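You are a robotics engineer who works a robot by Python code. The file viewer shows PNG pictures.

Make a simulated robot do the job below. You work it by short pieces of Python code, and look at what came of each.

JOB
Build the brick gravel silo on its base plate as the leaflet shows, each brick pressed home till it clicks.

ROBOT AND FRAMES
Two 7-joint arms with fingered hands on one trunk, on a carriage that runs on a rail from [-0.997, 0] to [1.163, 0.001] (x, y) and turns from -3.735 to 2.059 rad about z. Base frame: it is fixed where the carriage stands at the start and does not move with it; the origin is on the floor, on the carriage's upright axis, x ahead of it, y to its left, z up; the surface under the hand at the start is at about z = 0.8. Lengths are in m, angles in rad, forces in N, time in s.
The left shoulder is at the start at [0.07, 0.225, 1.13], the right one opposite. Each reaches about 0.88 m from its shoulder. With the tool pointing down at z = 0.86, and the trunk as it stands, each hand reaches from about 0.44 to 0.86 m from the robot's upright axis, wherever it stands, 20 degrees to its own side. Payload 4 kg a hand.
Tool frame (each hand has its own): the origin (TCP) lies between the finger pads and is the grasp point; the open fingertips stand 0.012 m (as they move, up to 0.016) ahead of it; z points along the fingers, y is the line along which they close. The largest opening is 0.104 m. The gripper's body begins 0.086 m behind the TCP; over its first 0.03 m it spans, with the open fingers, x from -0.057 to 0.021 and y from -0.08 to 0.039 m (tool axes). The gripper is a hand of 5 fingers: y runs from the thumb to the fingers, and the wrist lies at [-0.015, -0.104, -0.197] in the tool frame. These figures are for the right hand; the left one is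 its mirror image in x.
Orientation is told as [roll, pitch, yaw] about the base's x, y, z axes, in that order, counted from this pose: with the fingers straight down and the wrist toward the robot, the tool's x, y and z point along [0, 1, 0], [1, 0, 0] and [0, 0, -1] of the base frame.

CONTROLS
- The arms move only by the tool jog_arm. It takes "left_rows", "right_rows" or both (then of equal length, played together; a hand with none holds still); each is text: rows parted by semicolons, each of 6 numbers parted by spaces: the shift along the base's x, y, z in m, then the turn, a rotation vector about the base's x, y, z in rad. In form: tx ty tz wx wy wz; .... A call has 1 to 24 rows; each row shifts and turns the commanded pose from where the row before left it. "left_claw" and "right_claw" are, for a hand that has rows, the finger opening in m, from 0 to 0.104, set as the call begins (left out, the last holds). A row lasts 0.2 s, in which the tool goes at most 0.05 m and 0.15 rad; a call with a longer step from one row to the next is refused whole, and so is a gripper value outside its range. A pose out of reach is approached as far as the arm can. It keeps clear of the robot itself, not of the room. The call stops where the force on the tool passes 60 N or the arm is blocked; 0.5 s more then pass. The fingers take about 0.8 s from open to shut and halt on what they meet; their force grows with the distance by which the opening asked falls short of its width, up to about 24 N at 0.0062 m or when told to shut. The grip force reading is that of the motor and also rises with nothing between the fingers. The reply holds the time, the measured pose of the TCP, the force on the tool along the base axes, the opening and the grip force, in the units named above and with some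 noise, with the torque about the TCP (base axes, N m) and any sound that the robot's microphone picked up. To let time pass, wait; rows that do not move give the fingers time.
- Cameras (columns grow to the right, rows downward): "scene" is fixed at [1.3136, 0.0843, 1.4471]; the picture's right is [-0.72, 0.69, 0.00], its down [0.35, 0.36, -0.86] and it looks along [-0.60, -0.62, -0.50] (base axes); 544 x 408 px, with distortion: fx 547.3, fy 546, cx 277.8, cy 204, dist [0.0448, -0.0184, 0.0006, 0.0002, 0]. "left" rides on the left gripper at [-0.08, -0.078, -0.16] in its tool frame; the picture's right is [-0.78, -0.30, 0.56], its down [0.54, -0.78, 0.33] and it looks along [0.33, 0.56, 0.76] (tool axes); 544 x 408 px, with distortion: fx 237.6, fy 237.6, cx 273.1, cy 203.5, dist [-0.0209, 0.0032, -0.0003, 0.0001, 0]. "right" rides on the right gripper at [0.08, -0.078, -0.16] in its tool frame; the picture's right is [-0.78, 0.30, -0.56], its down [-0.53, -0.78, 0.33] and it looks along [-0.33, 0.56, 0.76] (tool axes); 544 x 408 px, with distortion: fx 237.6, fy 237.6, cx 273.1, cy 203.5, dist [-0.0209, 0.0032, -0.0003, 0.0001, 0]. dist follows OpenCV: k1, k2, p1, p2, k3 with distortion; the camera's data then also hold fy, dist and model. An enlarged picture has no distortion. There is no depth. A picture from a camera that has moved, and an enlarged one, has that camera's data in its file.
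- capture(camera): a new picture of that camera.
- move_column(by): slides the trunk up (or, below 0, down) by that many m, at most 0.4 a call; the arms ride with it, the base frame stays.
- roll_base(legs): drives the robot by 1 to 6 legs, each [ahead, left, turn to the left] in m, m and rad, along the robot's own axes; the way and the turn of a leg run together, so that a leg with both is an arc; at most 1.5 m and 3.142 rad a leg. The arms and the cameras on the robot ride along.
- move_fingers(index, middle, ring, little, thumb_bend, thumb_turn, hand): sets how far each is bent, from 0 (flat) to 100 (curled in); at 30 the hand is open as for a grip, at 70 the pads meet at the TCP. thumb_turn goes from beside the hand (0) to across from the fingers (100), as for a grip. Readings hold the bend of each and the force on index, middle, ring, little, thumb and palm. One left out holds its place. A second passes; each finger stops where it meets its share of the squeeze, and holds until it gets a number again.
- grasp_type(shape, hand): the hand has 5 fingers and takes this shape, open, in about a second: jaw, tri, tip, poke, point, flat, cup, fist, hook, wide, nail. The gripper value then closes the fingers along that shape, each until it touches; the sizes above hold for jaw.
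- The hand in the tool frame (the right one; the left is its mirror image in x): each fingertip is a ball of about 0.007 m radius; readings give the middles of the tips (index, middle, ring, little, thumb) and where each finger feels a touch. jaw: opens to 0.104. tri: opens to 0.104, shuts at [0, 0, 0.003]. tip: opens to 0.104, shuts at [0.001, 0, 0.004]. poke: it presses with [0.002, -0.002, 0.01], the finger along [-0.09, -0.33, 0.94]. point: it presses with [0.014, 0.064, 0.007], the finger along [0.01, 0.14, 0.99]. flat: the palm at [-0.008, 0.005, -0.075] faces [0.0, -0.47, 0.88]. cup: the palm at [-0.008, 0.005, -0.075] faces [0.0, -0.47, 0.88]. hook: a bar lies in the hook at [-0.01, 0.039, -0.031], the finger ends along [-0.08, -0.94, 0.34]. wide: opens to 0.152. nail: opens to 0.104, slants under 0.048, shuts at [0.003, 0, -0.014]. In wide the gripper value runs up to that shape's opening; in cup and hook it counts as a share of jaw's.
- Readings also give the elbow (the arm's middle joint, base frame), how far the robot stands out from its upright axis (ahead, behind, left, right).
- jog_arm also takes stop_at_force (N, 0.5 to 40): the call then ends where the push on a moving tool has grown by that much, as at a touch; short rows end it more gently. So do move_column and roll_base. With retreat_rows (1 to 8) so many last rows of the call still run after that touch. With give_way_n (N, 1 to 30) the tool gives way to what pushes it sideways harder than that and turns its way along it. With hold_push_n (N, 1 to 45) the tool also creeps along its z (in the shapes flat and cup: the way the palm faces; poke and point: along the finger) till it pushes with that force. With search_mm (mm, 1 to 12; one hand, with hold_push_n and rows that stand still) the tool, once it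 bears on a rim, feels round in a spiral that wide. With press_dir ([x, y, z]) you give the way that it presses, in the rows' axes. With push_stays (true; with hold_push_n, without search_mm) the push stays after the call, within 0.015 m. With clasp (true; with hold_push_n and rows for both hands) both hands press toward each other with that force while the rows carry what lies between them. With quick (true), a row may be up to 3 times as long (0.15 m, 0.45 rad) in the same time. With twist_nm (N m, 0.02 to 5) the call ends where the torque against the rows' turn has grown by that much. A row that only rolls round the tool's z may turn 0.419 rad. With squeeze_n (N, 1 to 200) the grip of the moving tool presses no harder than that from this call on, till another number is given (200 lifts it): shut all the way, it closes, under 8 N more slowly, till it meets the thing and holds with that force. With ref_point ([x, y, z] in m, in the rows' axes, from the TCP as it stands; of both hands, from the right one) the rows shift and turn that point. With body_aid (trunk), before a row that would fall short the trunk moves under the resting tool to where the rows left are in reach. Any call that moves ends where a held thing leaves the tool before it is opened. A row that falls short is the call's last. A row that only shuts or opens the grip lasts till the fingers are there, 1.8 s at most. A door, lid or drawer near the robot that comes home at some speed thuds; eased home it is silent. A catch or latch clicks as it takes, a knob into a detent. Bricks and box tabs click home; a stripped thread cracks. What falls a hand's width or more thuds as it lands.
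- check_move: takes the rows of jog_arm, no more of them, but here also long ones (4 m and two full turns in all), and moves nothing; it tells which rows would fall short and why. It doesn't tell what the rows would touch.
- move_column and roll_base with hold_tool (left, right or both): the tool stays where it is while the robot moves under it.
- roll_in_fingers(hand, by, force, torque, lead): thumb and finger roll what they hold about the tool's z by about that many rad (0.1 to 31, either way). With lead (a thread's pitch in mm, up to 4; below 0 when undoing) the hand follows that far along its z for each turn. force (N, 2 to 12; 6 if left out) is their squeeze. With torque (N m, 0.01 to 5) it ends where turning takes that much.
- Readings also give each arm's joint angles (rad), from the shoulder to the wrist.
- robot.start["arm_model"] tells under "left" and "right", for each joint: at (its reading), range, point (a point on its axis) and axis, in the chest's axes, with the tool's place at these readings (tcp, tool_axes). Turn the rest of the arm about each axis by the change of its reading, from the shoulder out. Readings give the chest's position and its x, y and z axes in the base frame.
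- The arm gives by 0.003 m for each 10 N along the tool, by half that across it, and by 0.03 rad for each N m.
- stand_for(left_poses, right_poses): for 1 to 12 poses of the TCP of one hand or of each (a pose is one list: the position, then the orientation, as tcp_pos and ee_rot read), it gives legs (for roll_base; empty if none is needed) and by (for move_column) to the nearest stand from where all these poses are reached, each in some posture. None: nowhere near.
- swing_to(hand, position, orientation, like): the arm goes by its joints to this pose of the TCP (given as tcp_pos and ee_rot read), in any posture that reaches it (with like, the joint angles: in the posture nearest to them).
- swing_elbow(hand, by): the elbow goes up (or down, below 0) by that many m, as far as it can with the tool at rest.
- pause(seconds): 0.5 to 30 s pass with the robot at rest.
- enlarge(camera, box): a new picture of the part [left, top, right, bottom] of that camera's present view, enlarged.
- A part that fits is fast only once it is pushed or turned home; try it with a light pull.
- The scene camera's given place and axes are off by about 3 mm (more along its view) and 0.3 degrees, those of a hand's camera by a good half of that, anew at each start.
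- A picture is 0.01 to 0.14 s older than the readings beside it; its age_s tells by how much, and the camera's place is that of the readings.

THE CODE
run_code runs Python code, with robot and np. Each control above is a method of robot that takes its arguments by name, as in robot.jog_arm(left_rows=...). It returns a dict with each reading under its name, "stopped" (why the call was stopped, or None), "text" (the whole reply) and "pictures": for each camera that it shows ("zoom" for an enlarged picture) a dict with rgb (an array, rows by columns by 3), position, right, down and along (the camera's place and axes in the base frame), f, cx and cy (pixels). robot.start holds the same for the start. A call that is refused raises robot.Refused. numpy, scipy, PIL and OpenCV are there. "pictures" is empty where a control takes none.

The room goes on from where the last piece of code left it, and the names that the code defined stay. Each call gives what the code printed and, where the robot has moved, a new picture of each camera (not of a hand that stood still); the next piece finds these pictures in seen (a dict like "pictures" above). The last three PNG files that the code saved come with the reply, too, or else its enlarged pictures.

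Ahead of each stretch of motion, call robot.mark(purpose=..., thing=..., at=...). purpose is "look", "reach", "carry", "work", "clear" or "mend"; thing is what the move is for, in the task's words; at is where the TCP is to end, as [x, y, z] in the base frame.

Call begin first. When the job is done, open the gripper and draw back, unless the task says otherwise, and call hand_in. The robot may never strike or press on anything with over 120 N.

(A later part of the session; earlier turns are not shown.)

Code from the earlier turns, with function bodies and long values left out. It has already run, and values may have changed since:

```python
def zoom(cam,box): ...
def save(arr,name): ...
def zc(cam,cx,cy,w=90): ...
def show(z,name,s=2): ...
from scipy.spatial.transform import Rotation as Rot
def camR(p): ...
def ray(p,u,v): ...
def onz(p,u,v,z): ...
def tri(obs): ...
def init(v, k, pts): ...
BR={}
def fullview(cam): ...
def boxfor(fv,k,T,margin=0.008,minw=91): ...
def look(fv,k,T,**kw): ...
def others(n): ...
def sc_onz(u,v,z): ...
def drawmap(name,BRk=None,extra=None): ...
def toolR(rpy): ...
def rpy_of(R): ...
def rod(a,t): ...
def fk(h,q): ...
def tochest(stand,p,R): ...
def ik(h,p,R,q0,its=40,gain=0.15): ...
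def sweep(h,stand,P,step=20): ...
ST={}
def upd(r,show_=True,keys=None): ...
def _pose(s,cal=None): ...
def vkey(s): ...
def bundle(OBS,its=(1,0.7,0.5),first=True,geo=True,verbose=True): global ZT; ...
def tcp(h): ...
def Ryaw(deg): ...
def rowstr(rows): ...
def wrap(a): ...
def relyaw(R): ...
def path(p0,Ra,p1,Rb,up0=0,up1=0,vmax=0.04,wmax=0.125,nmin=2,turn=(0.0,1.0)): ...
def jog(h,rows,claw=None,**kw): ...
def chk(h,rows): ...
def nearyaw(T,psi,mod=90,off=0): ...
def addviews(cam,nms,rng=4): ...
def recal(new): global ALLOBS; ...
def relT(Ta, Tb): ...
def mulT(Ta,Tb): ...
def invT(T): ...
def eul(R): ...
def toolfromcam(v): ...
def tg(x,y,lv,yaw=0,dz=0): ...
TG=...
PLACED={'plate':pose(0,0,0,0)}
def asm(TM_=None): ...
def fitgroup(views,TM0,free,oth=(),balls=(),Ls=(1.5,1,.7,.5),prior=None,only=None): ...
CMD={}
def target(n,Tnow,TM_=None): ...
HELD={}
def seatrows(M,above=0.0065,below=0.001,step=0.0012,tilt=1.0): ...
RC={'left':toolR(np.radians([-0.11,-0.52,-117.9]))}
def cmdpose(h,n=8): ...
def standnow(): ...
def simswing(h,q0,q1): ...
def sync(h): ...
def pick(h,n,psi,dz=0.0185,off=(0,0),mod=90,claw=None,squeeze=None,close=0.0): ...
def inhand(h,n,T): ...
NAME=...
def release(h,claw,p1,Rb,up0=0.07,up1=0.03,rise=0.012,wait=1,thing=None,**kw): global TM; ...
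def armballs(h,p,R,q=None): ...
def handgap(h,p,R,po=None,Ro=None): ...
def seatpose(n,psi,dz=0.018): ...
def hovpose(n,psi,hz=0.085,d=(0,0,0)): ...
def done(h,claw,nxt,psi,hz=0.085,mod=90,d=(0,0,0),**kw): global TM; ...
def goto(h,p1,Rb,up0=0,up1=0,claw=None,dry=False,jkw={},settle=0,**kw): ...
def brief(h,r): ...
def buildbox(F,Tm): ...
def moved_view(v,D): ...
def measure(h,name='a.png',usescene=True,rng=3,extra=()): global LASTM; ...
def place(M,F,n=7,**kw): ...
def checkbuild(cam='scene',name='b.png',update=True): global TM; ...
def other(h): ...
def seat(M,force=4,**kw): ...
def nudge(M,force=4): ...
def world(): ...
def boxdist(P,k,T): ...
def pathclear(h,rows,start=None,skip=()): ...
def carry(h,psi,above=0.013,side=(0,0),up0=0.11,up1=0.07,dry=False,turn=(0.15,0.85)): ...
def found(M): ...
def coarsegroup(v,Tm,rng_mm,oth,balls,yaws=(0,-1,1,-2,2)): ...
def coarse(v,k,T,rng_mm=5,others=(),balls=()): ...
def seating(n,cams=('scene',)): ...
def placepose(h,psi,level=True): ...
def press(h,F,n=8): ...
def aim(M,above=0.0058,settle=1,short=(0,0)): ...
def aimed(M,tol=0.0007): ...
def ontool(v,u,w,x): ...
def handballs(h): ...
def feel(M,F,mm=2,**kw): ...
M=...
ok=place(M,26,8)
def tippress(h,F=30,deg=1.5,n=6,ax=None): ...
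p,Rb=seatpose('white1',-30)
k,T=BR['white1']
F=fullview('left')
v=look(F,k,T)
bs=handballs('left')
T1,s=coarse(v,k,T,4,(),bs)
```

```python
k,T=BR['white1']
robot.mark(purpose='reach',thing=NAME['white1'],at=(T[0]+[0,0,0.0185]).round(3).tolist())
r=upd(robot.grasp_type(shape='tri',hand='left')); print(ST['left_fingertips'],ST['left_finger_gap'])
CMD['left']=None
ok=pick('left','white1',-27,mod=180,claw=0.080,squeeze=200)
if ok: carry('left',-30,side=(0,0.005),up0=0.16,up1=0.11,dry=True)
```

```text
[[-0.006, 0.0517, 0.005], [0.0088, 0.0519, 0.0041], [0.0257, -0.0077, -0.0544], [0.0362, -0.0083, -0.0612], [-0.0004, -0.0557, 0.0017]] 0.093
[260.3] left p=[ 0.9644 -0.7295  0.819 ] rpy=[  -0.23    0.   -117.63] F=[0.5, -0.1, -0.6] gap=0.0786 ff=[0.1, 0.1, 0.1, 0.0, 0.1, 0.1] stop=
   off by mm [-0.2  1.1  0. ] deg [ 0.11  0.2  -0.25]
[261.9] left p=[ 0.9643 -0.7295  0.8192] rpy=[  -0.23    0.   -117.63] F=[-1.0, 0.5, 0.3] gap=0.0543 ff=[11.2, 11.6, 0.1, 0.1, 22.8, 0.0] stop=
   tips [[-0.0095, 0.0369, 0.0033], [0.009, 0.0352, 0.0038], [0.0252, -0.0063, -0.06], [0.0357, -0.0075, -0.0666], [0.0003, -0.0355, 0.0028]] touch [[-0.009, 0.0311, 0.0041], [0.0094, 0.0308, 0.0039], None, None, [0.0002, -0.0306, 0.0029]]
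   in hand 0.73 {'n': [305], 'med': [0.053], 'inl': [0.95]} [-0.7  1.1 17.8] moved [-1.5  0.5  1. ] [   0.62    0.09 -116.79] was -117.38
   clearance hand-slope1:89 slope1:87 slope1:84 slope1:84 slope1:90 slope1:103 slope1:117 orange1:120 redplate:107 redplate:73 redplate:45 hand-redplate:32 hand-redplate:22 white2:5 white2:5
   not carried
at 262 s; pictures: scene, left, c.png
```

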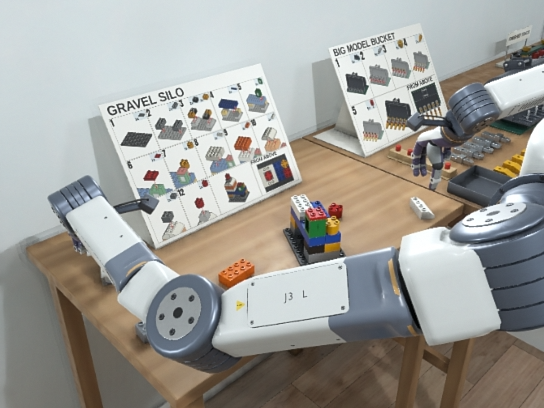

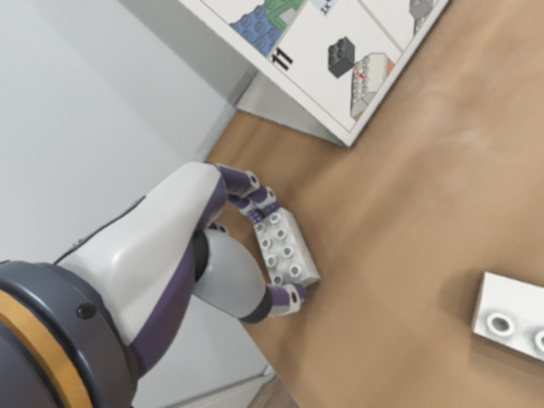

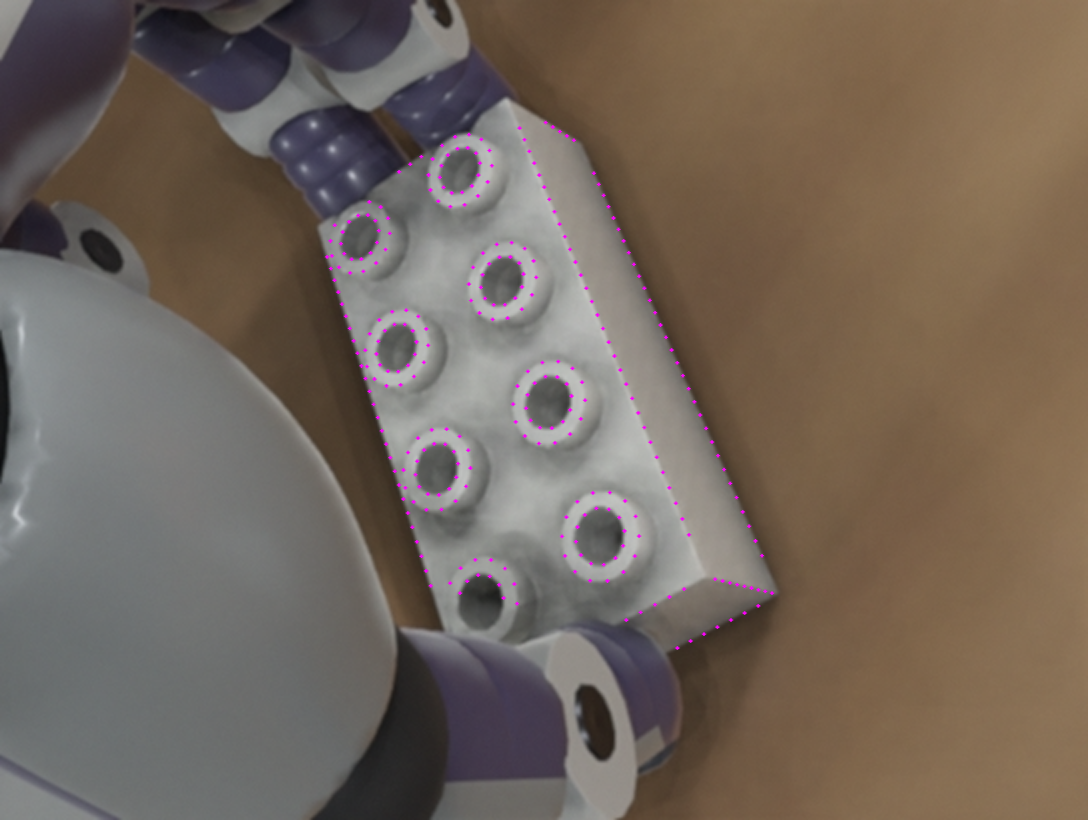

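```python
r=carry('left',-30,side=(0,0.0065),up0=0.15,up1=0.125)
if r is not None: M=measure('left',extra=['right'],rng=4)
```

```text
clearance hand-slope1:89 slope1:86 slope1:83 slope1:83 slope1:89 slope1:103 slope1:119 orange1:121 redplate:105 redplate:71 redplate:45 hand-redplate:36 hand-redplate:24 white2:7 hand-white2:6
[265.6] left p=[ 0.5848 -0.5474  0.8951] rpy=[  -0.74   -0.29 -119.52] F=[-0.3, 0.2, -0.1] gap=0.0536 ff=[11.1, 11.5, 0.0, 0.0, 22.5, 0.0] stop=
   off by mm [ 1.   0.5 -0.1] deg [-0.21  0.    0.19]
   q [1.052, 0.225, -1.065, 1.747, 0.674, -1.485, 0.691] elbow [0.931, -0.3603, 0.9726]
 brick 0.7 {'n': [299], 'med': [0.045], 'inl': [0.94]} in hand [ 0.1  0.2 19.4] | build 0.56 {'n': 2103, 'med': 0.12, 'inl': 0.71} [ 0.9 -0.1 -1.1] [-0.02 -0.16 61.15]
 hand to seat mm [  5.04  -4.2  -12.41] deg [0.12 0.02 0.26] (along u,v [-1.28 -6.44] )
 scene 0.19 {'n': 1410, 'med': 0.13, 'inl': 0.68} 0.28 {'n': [117], 'med': [0.096], 'inl': [0.47]} differs mm [ 0.39 -0.3  -0.17] not used
right failed 'NoneType' object is not iterable
at 266 s; pictures: scene, left, b.png, a.png
```

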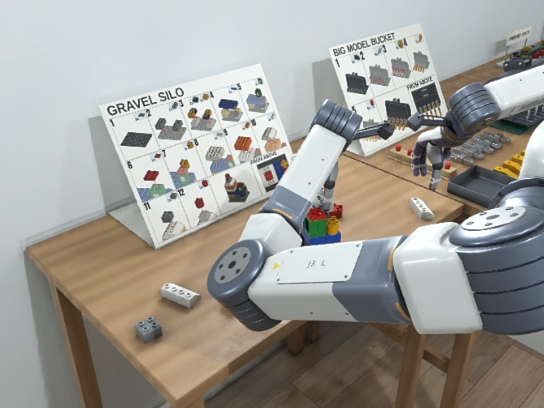

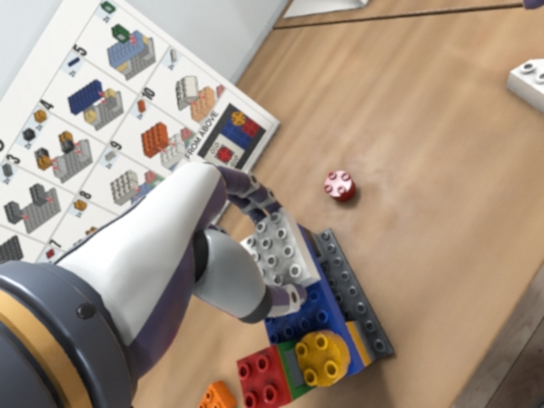

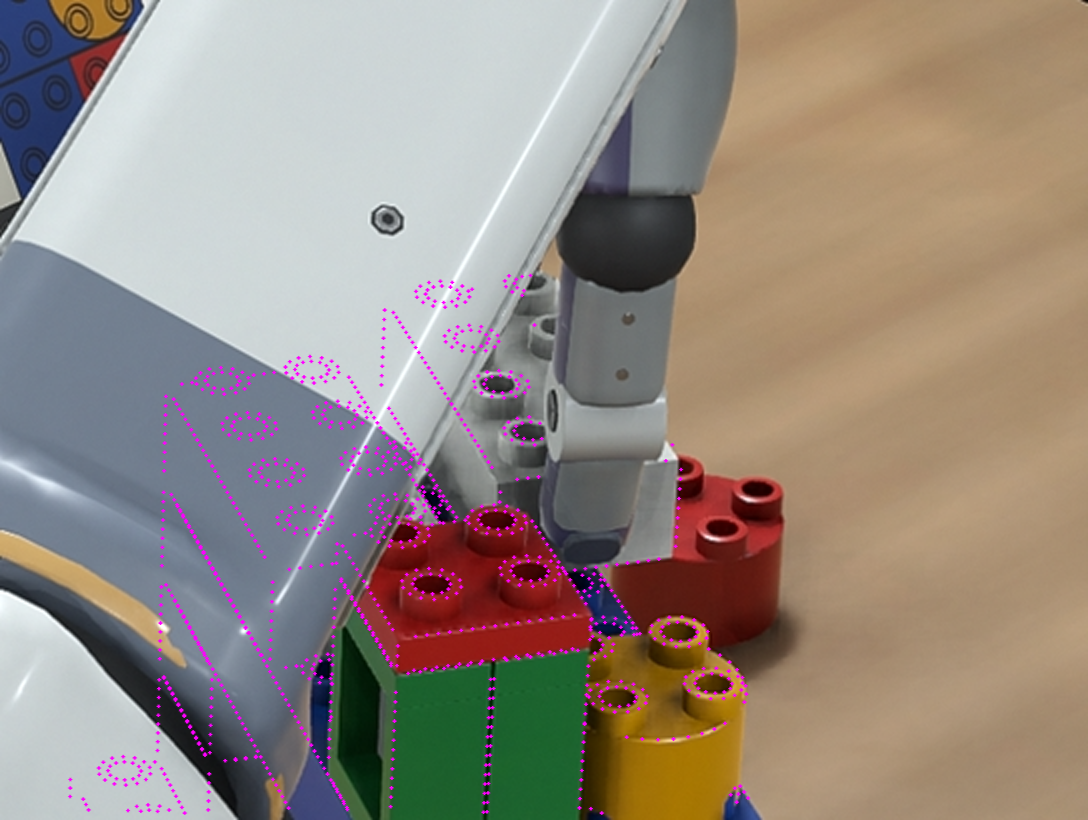

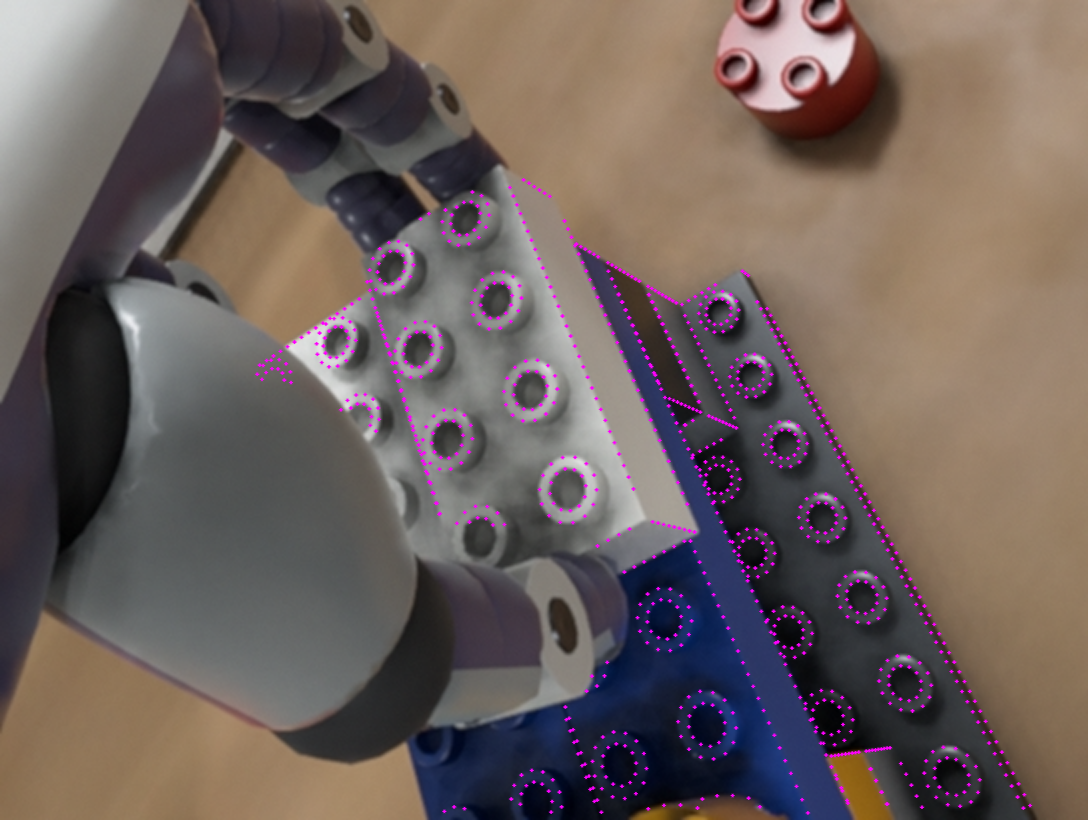

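```python
ok=place(M,27,8); print(ok)
```

```text
[267.6] left p=[ 0.5894 -0.5515  0.8861] rpy=[  -0.74   -0.17 -119.52] F=[-1.0, -1.0, -1.5] gap=0.0531 ff=[11.4, 11.7, 0.0, 0.0, 23.2, 0.1] stop=stopped in row 7 (left hand): the force on the tool changed by as much as was asked; the c
 brick 0.78 {'n': [308], 'med': [0.043], 'inl': [0.97]} in hand [-1.   1.4 18.6] | build 0.49 {'n': 2133, 'med': 0.111, 'inl': 0.74} [-0.9 -1.2 -0.9] [-0.   -0.07 60.78]
 hand to seat mm [ 0.02 -0.47 -3.97] deg [-0.12  0.   -0.07] (along u,v [-0.41 -0.25] )
 scene 0.21 {'n': 1538, 'med': 0.119, 'inl': 0.7} 0.27 {'n': [80], 'med': [0.129], 'inl': [0.38]} differs mm [-0.08  0.38 -0.32] not used
right failed 'NoneType' object is not iterable
[269.6] left p=[ 0.5892 -0.5518  0.8858] rpy=[  -0.74   -0.29 -119.52] F=[0.2, -0.2, 1.5] gap=0.052 ff=[11.8, 11.6, 0.1, 0.0, 23.4, 0.1] stop=stopped in row 7 (left hand): the force on the tool changed by as much as was asked; the c
 brick 0.7 {'n': [313], 'med': [0.047], 'inl': [0.97]} in hand [-1.2  1.4 18.4] | build 0.48 {'n': 2140, 'med': 0.113, 'inl': 0.73} [-1.6 -1.  -0.9] [-0.01 -0.1  61.58]
 hand to seat mm [-0.   -0.46 -3.93] deg [-0.06 -0.17 -0.08] (along u,v [-0.42 -0.22] )
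 scene 0.21 {'n': 1521, 'med': 0.124, 'inl': 0.69} 0.26 {'n': [84], 'med': [0.087], 'inl': [0.48]} differs mm [ 0.43 -0.28 -0.24] not used
right failed 'NoneType' object is not iterable
NOT on its studs
False
at 270 s; pictures: scene, left, b.png, a.png
```

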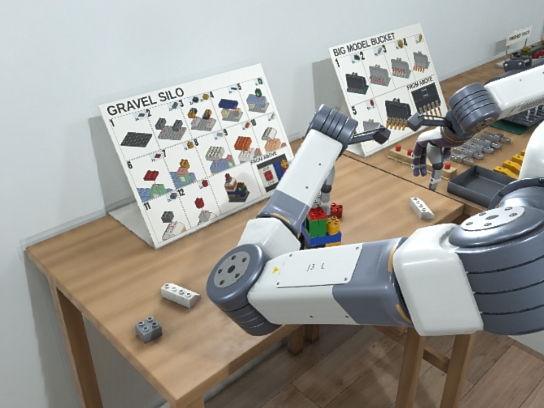

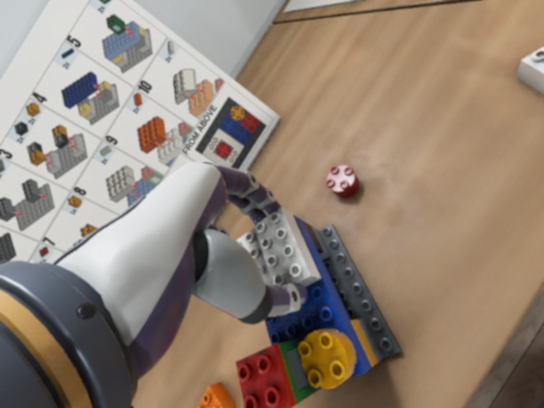

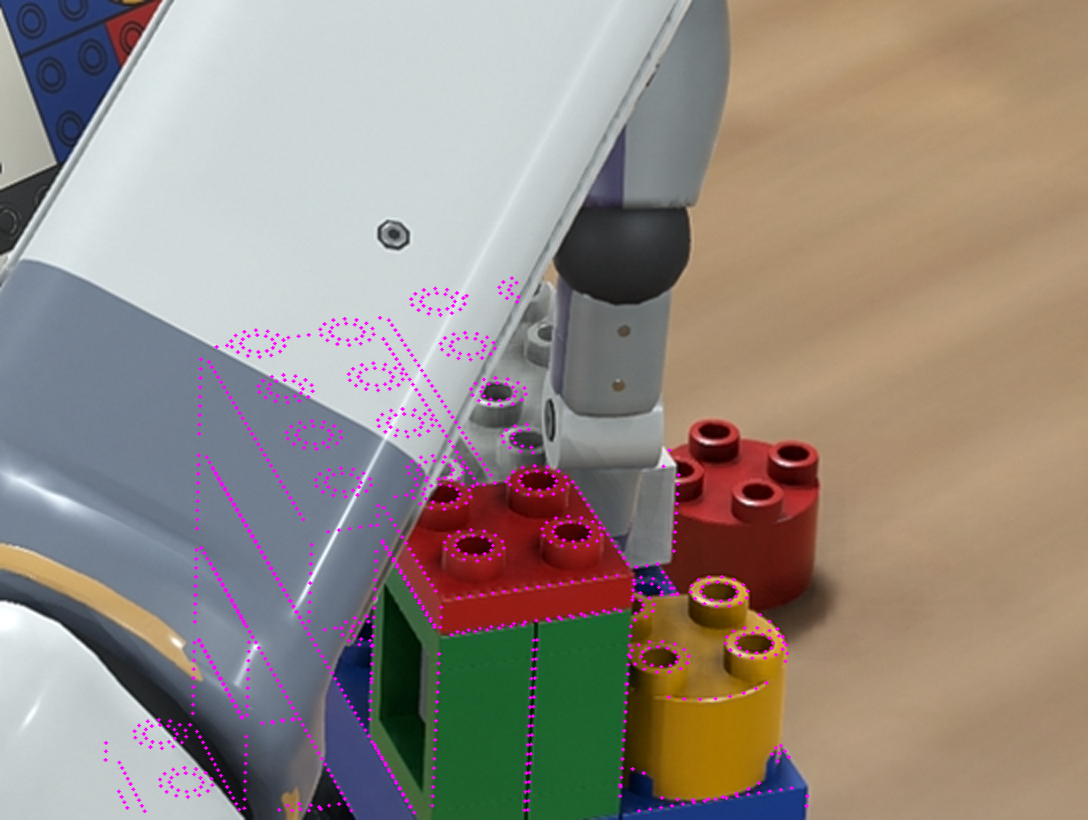

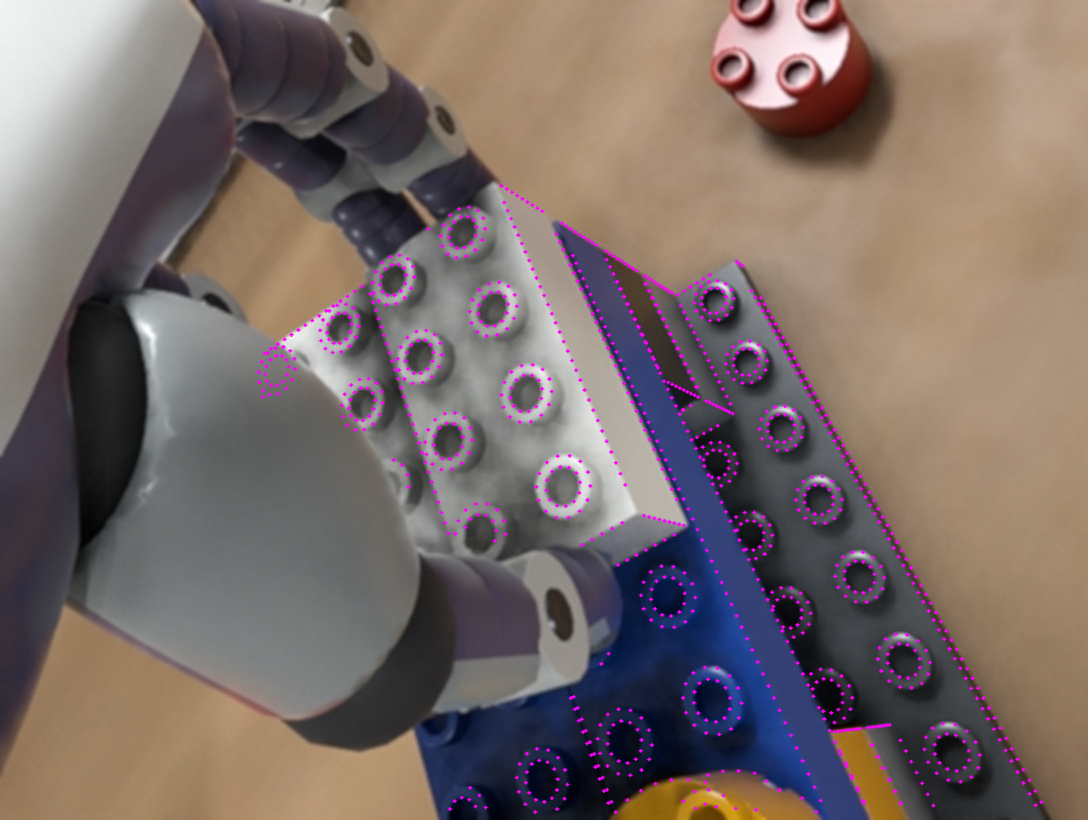

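```python
robot.mark(purpose='work',thing=NAME['white1'],at=(tcp('left')[0]-[0,0,0.004]).round(3).tolist())
heard,M=press('left',28,8)
```

```text
[271.3] left p=[ 0.5887 -0.553   0.8804] rpy=[  -0.8    -1.09 -119.63] F=[2.4, 1.6, 26.7] gap=0.0526 ff=[11.5, 12.9, 0.1, 0.0, 28.1, 0.0] stop= heard: click
   heard click tips [[-0.0079, 0.0353, 0.0041], [0.0091, 0.0363, 0.0031], [0.0253, -0.0039, -0.0656], [0.0364, -0.0047, -0.0712], [0.0, -0.0363, 0.0033]] M [0.13, -0.1, 0.0]
 brick 0.73 {'n': [309], 'med': [0.039], 'inl': [0.96]} in hand [-1.2 -0.9 16.9] | build 0.51 {'n': 2050, 'med': 0.113, 'inl': 0.73} [-1.1 -0.1 -1.1] [ 0.   -0.15 61.74]
 hand to seat mm [ 0.08 -0.29 -0.23] deg [-0.06  0.05  0.04] (along u,v [-0.22 -0.21] )
 scene 0.21 {'n': 1454, 'med': 0.129, 'inl': 0.67} 0.13 {'n': [40], 'med': [0.114], 'inl': [0.23]} differs mm [-0.26  0.33 -0.03] not used
right failed 'NoneType' object is not iterable
at 271 s; pictures: scene, left, b.png, a.png
```

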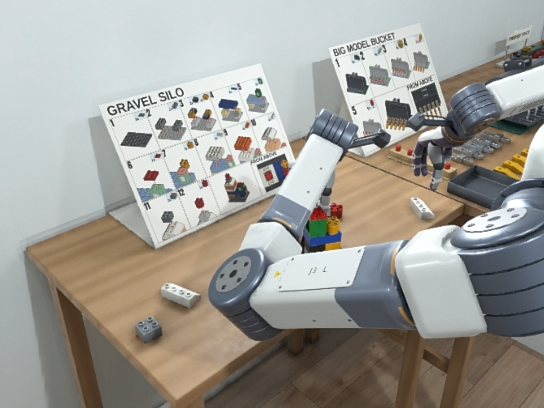

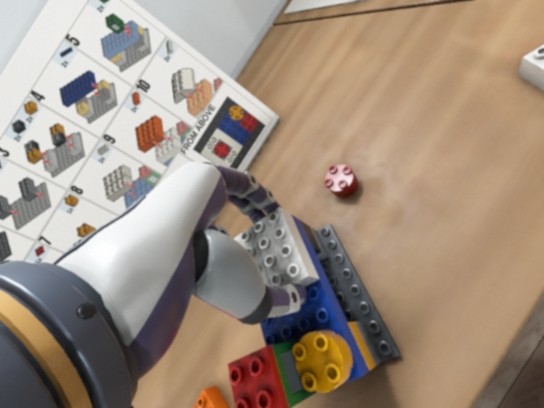

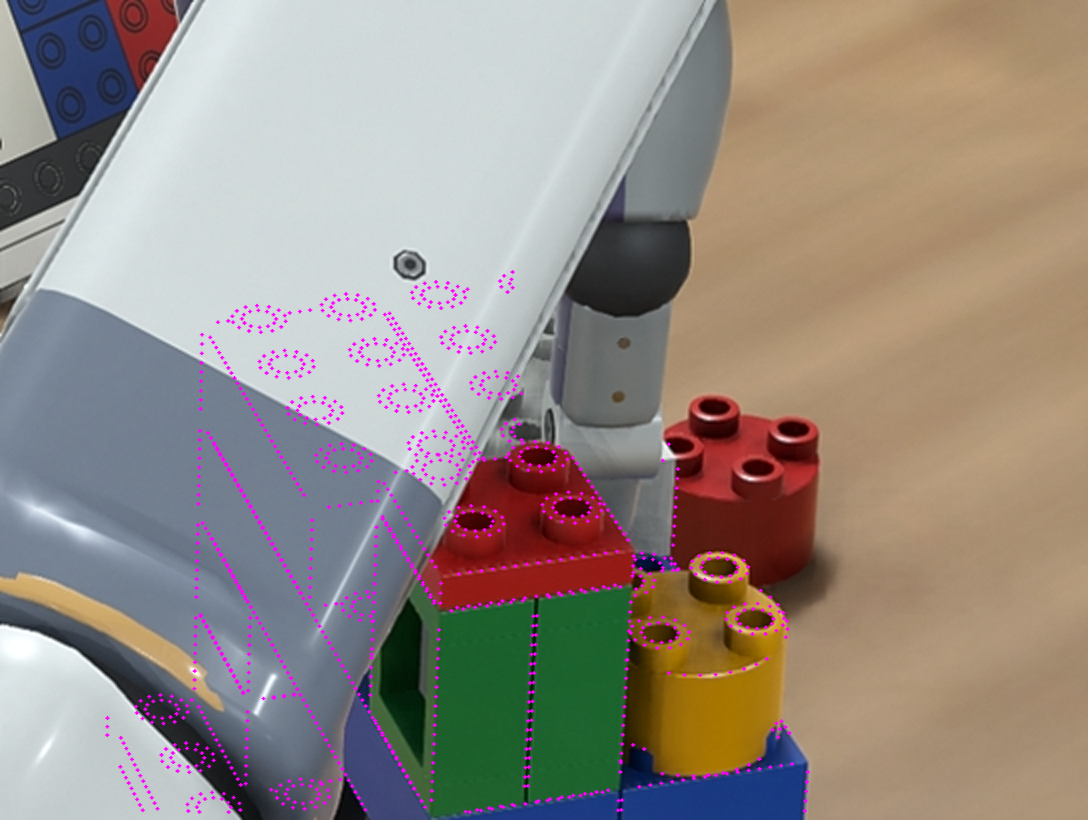

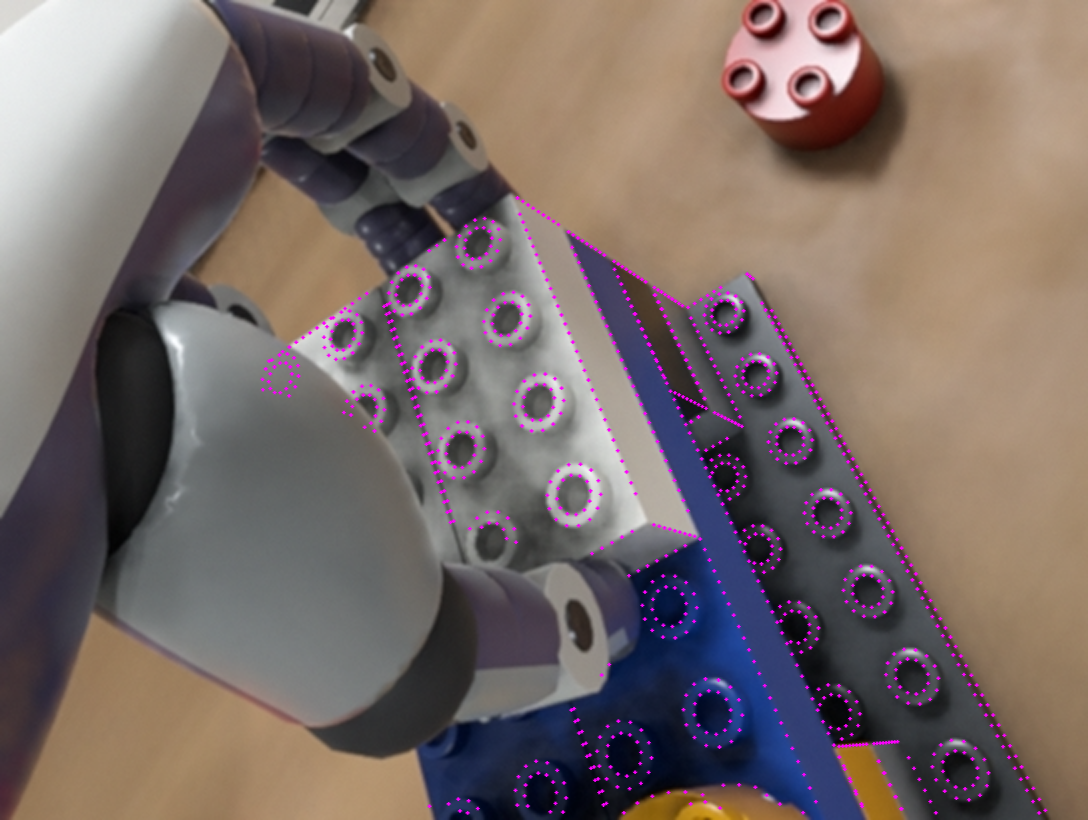

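```python
def found(M):
    k=BR[HELD[M['h']][0]][0]; e=np.linalg.norm(M['d'][:2])+0.7*abs(M['w'][2])*np.abs(studs(k)).max(); z=-M['d'][2]
    return (e<0.0004 and z<0.0048) or (e<0.0006 and z<0.0042) or (e<0.0007 and z<0.0037)
def drydone(h,nxt,psi,hz=0.085,mod=90,d=(0,0,0),up0=0.07,up1=0.03,rise=0.012,turn=(0.2,0.95)):
    p,R=tcp(h); k,T=BR[nxt]; rows,_=path(p+[0,0,rise],R,T[0]+[0,0,hz]+np.array(d),Ryaw(nearyaw(T,psi,mod)),up0,up1,turn=turn)
    keep=HELD[h]; HELD[h]=None; n=keep[0]; PLACED[n]=TG[n]
    try: print(len(rows),pathclear(h,rows,start=(p+[0,0,rise],R)))
    finally: HELD[h]=keep; PLACED.pop(n)
drydone('left','orange1',-85,mod=180,up0=0.12,up1=0.06)
```

```text
12 hand-white1:-3 hand-white1:15 hand-redplate:21 hand-redplate:30 hand-redplate:44 hand-redplate:57 hand-redplate:56 hand-redplate:57 hand-redplate:63 hand-redplate:73 hand-orange1:62 hand-orange1:49
at 271 s; pictures: none, as the robot has not moved
```

```python
r=done('left',0.076,'orange1',-85,mod=180,up0=0.12,up1=0.06)
checkbuild('scene')
if not r['stopped']:
    ok=pick('left','orange1',-85,mod=180,claw=0.080)
    if ok:
        carry('left',-120,up0=0.14,up1=0.08,dry=True); p,Rb=placepose('left',-120); print(p,handgap('left',p,Rb))
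```

```text
commanded minus measured mm [  0.7   0.6 -16.9] F 26.7
[274.8] left p=[ 0.8002 -0.5585  0.8847] rpy=[   0.23    0.   -175.44] F=[0.2, -0.4, -0.7] gap=0.0776 ff=[0.0, 0.0, 0.0, 0.1, 0.0, 0.1] stop=
   off by mm [-0.3 -0.1 -0.8] deg [-0.23 -0.02 -0.04] q [0.965, 0.637, -0.761, 1.543, 1.536, -1.492, -0.826]
 build from scene 0.57 {'n': 2232, 'med': 0.105, 'inl': 0.8} shift mm [ 0.31 -0.39  0.  ] at [ 0.6174 -0.5317  0.8005] yaw 61.43 ok
[276.3] left p=[ 0.7997 -0.5576  0.8184] rpy=[  -0.23    0.   -175.44] F=[0.1, -0.5, -0.7] gap=0.0815 ff=[0.0, 0.0, 0.1, 0.0, 0.0, 0.0] stop=
   off by mm [-0.8  0.8 -0.6] deg [ 0.23  0.02 -0.04]
[278.0] left p=[ 0.7997 -0.5577  0.8188] rpy=[  -0.23    0.   -175.38] F=[0.1, 0.7, 0.5] gap=0.0545 ff=[12.0, 11.3, 0.0, 0.0, 23.5, 0.1] stop=
   tips [[-0.0093, 0.0325, 0.0041], [0.009, 0.0331, 0.0032], [0.025, -0.0068, -0.0613], [0.0369, -0.0078, -0.0661], [0.0, -0.0391, 0.0028]] touch [[-0.009, 0.0291, 0.0039], [0.0088, 0.029, 0.0038], None, None, [-0.0001, -0.0348, 0.0025]]
   in hand 0.54 {'n': [286], 'med': [0.052], 'inl': [0.92]} [ 1.2 -4.1 17.6] moved [ 3.4 -0.2  0.7] [   0.44    0.03 -176.06] was -175.4
   clearance orange2:19 orange2:19 orange2:32 orange2:59 hand-redplate:43 redplate:34 redplate:33 redplate:39 white1:41 white1:21 white1:9
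   not carried
[ 0.59075656 -0.57102935  0.90131566] 0.132
at 278 s; pictures: scene, left, b.png, c.png
```

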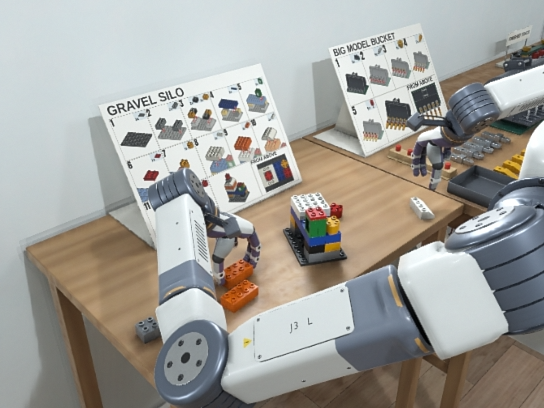

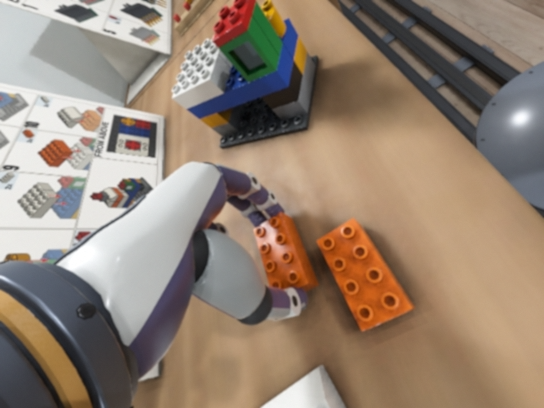

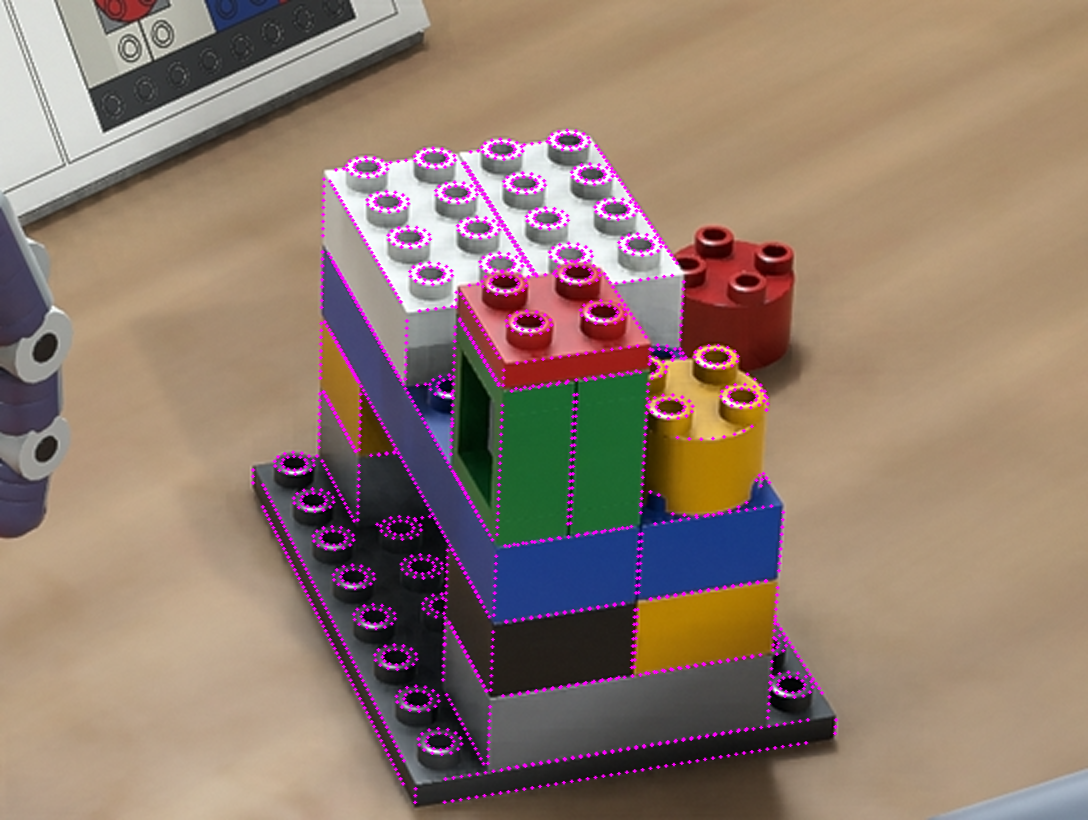

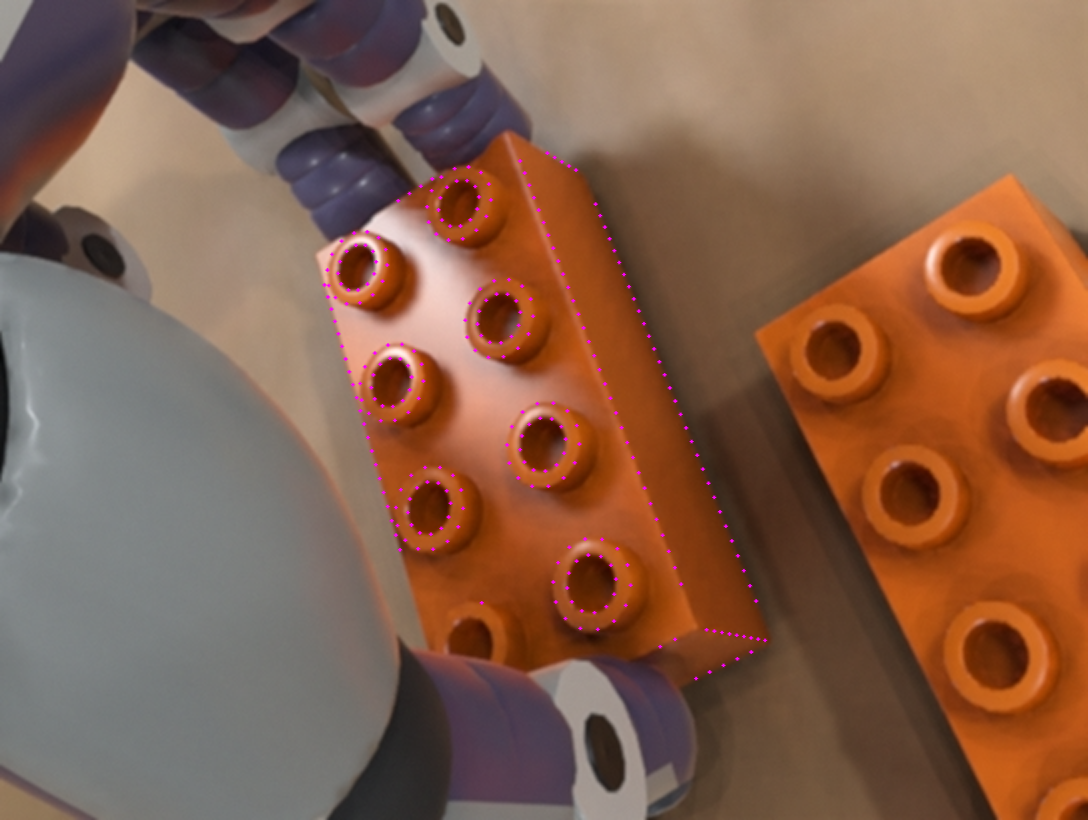

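```python
r=carry('left',-120,up0=0.14,up1=0.08)
if r is not None: M=measure('left',extra=['right'],rng=4)
```

```text
clearance orange2:19 orange2:19 orange2:32 orange2:59 hand-redplate:43 redplate:34 redplate:33 redplate:39 white1:41 white1:21 white1:9
[281.0] left p=[ 0.5922 -0.5712  0.9141] rpy=[ -0.69   0.06 152.12] F=[-0.2, 0.0, 0.5] gap=0.0538 ff=[11.8, 11.4, 0.1, 0.0, 23.3, 0.0] stop=
   off by mm [ 1.4 -0.2 -0.2] deg [-0.02 -0.08  0.01]
   q [1.271, 0.059, -0.995, 0.984, 1.621, -1.639, -1.201] elbow [0.874, -0.397, 1.0365]
 brick 0.64 {'n': [289], 'med': [0.058], 'inl': [0.82]} in hand [ 0.4 -4.5 18.5] | build 0.57 {'n': 2952, 'med': 0.124, 'inl': 0.72} [ 1.3  0.3 -0.3] [-0.31 -0.13 61.43]
 hand to seat mm [ -0.82   0.01 -12.33] deg [-0.32 -0.19 -0.54] (along u,v [-0.41  0.79] )
 scene 0.02 {'n': 225, 'med': 0.248, 'inl': 0.39} 0.54 {'n': [264], 'med': [0.142], 'inl': [0.74]} differs mm [ 0.74 -0.58 -0.31] not used
right failed 'NoneType' object is not iterable
at 281 s; pictures: scene, left, b.png, a.png
```

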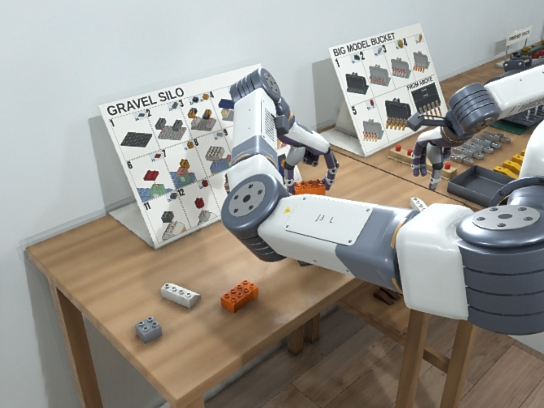

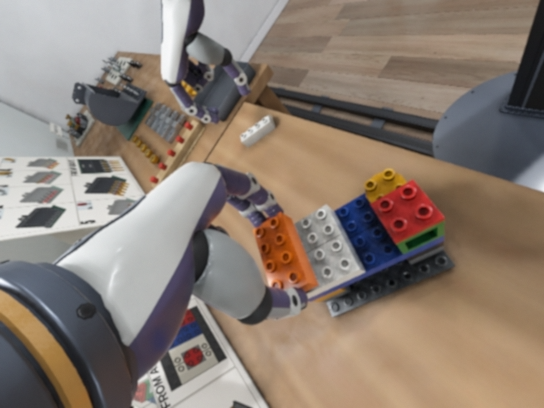

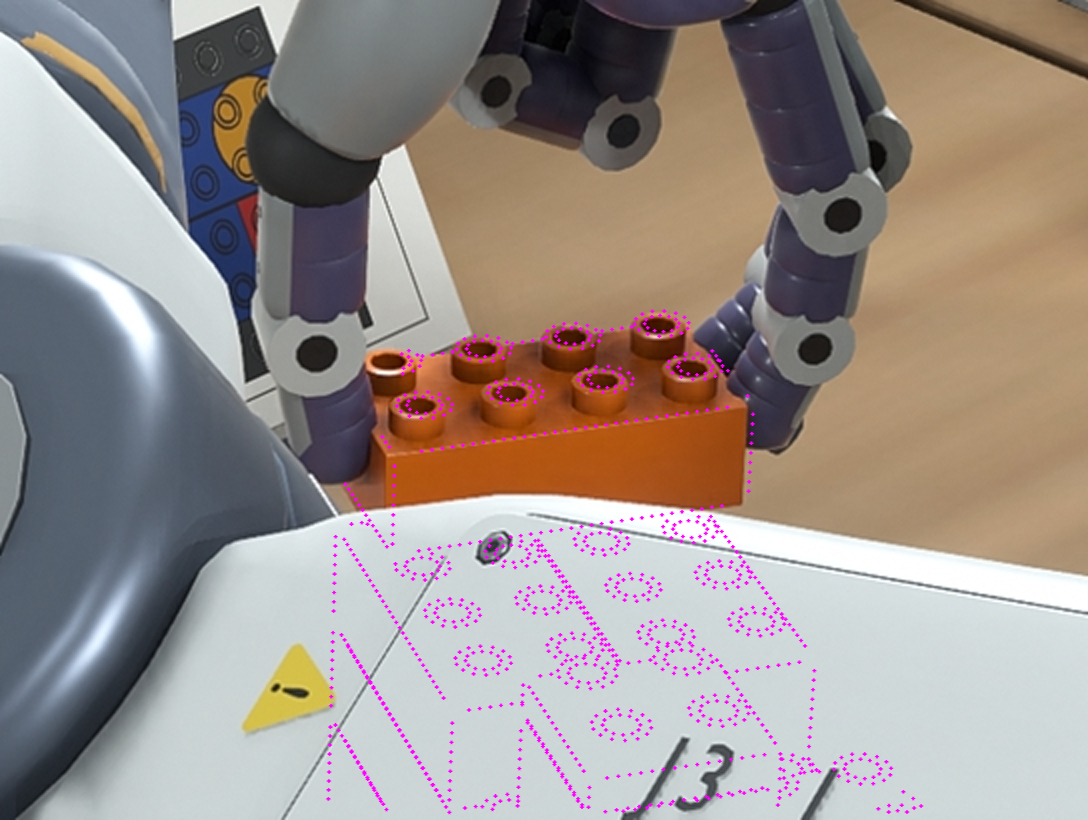

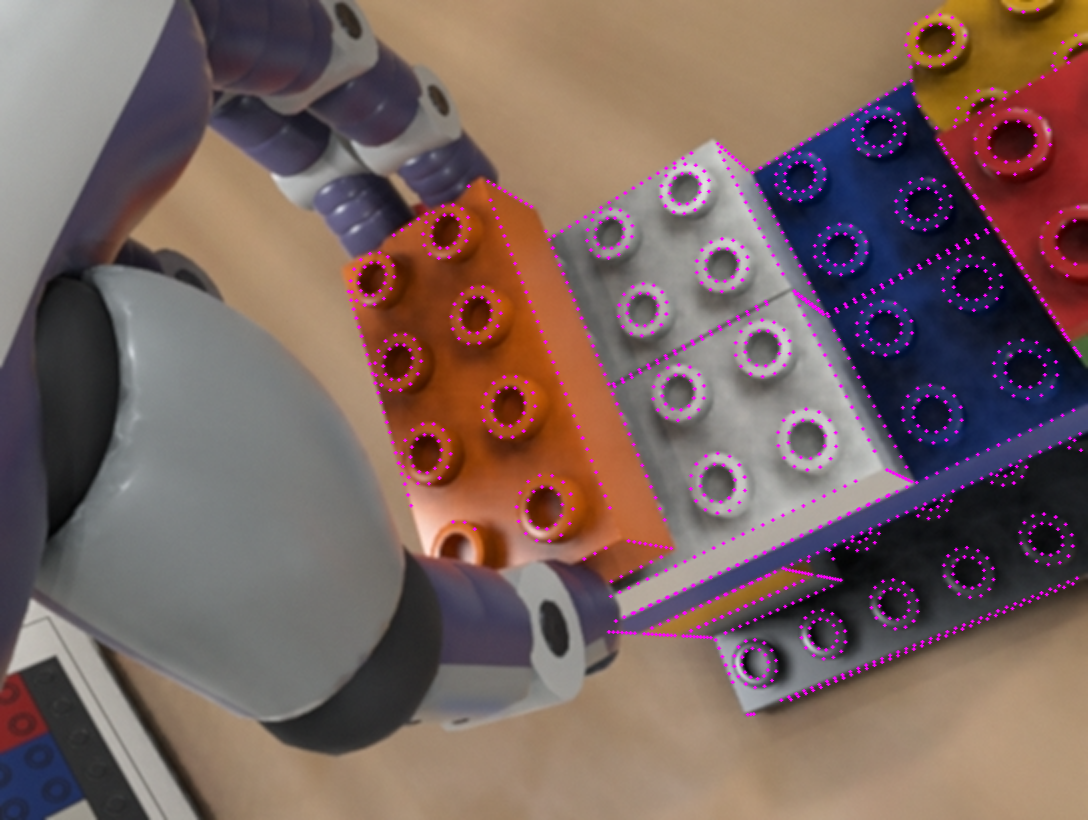

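```python
ok=place(M,28,8); print(ok)
```

```text
[283.0] left p=[ 0.5891 -0.5696  0.9064] rpy=[ -0.74   0.06 151.72] F=[0.0, 0.3, 0.5] gap=0.0535 ff=[12.0, 11.8, 0.1, 0.0, 23.8, 0.0] stop=stopped in row 8 (left hand): the force on the tool changed by as much as was asked; the c
 brick 0.64 {'n': [273], 'med': [0.061], 'inl': [0.84]} in hand [ 1.5 -5.2 19. ] | build 0.58 {'n': 3021, 'med': 0.131, 'inl': 0.69} [ 1.   0.3 -0.7] [-0.19 -0.1  61.3 ]
 hand to seat mm [ 1.94 -0.36 -4.45] deg [-0.14  0.03  0.99] (along u,v [ 0.61 -1.86] )
 scene 0.02 {'n': 240, 'med': 0.261, 'inl': 0.39} 0.22 {'n': [172], 'med': [0.167], 'inl': [0.42]} differs mm [-1.08  0.46  0.92] not used
right failed 'NoneType' object is not iterable
[284.9] left p=[ 0.5922 -0.572   0.9047] rpy=[ -0.57   0.4  152.81] F=[0.1, -0.9, -0.3] gap=0.0535 ff=[11.8, 12.0, 0.0, 0.0, 24.0, 0.1] stop=stopped in row 7 (left hand): the force on the tool changed by as much as was asked; the c
 brick 0.62 {'n': [290], 'med': [0.058], 'inl': [0.86]} in hand [-0.2 -3.9 17.7] | build 0.56 {'n': 2936, 'med': 0.119, 'inl': 0.73} [ 1.6  0.5 -0.1] [-0.17 -0.06 61.63]
 hand to seat mm [ 0.03  0.1  -3.5 ] deg [0.15 0.17 0.01] (along u,v [0.09 0.03] )
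 scene 0.01 {'n': 218, 'med': 0.312, 'inl': 0.34} 0.34 {'n': [256], 'med': [0.112], 'inl': [0.78]} differs mm [ 0.48  1.46 -2.38] not used
right failed 'NoneType' object is not iterable
[286.6] left p=[ 0.5909 -0.5706  0.8989] rpy=[  0.     0.46 152.64] F=[1.8, -2.6, 26.4] gap=0.0541 ff=[11.6, 12.2, 0.0, 0.1, 26.6, 0.0] stop= heard: click
   heard click tips [[-0.0092, 0.0305, 0.004], [0.0082, 0.0322, 0.0028], [0.0249, -0.0049, -0.0655], [0.0369, -0.0067, -0.0717], [0.0, -0.0404, 0.0026]] M [-0.04, -0.2, 0.01]
 brick 0.6 {'n': [280], 'med': [0.052], 'inl': [0.83]} in hand [ 0.4 -4.7 16.7] | build 0.58 {'n': 2871, 'med': 0.12, 'inl': 0.74} [ 0.8  1.  -1.2] [-0.17 -0.13 61.61]
 hand to seat mm [0.11 0.12 0.1 ] deg [ 0.05 -0.27  0.03] (along u,v [ 0.16 -0.04] )
 scene 0.01 {'n': 342, 'med': 0.249, 'inl': 0.42} 0.36 {'n': [252], 'med': [0.083], 'inl': [0.88]} differs mm [ 0.9   1.05 -2.39] not used
right failed 'NoneType' object is not iterable
True
at 287 s; pictures: scene, left, b.png, a.png
```

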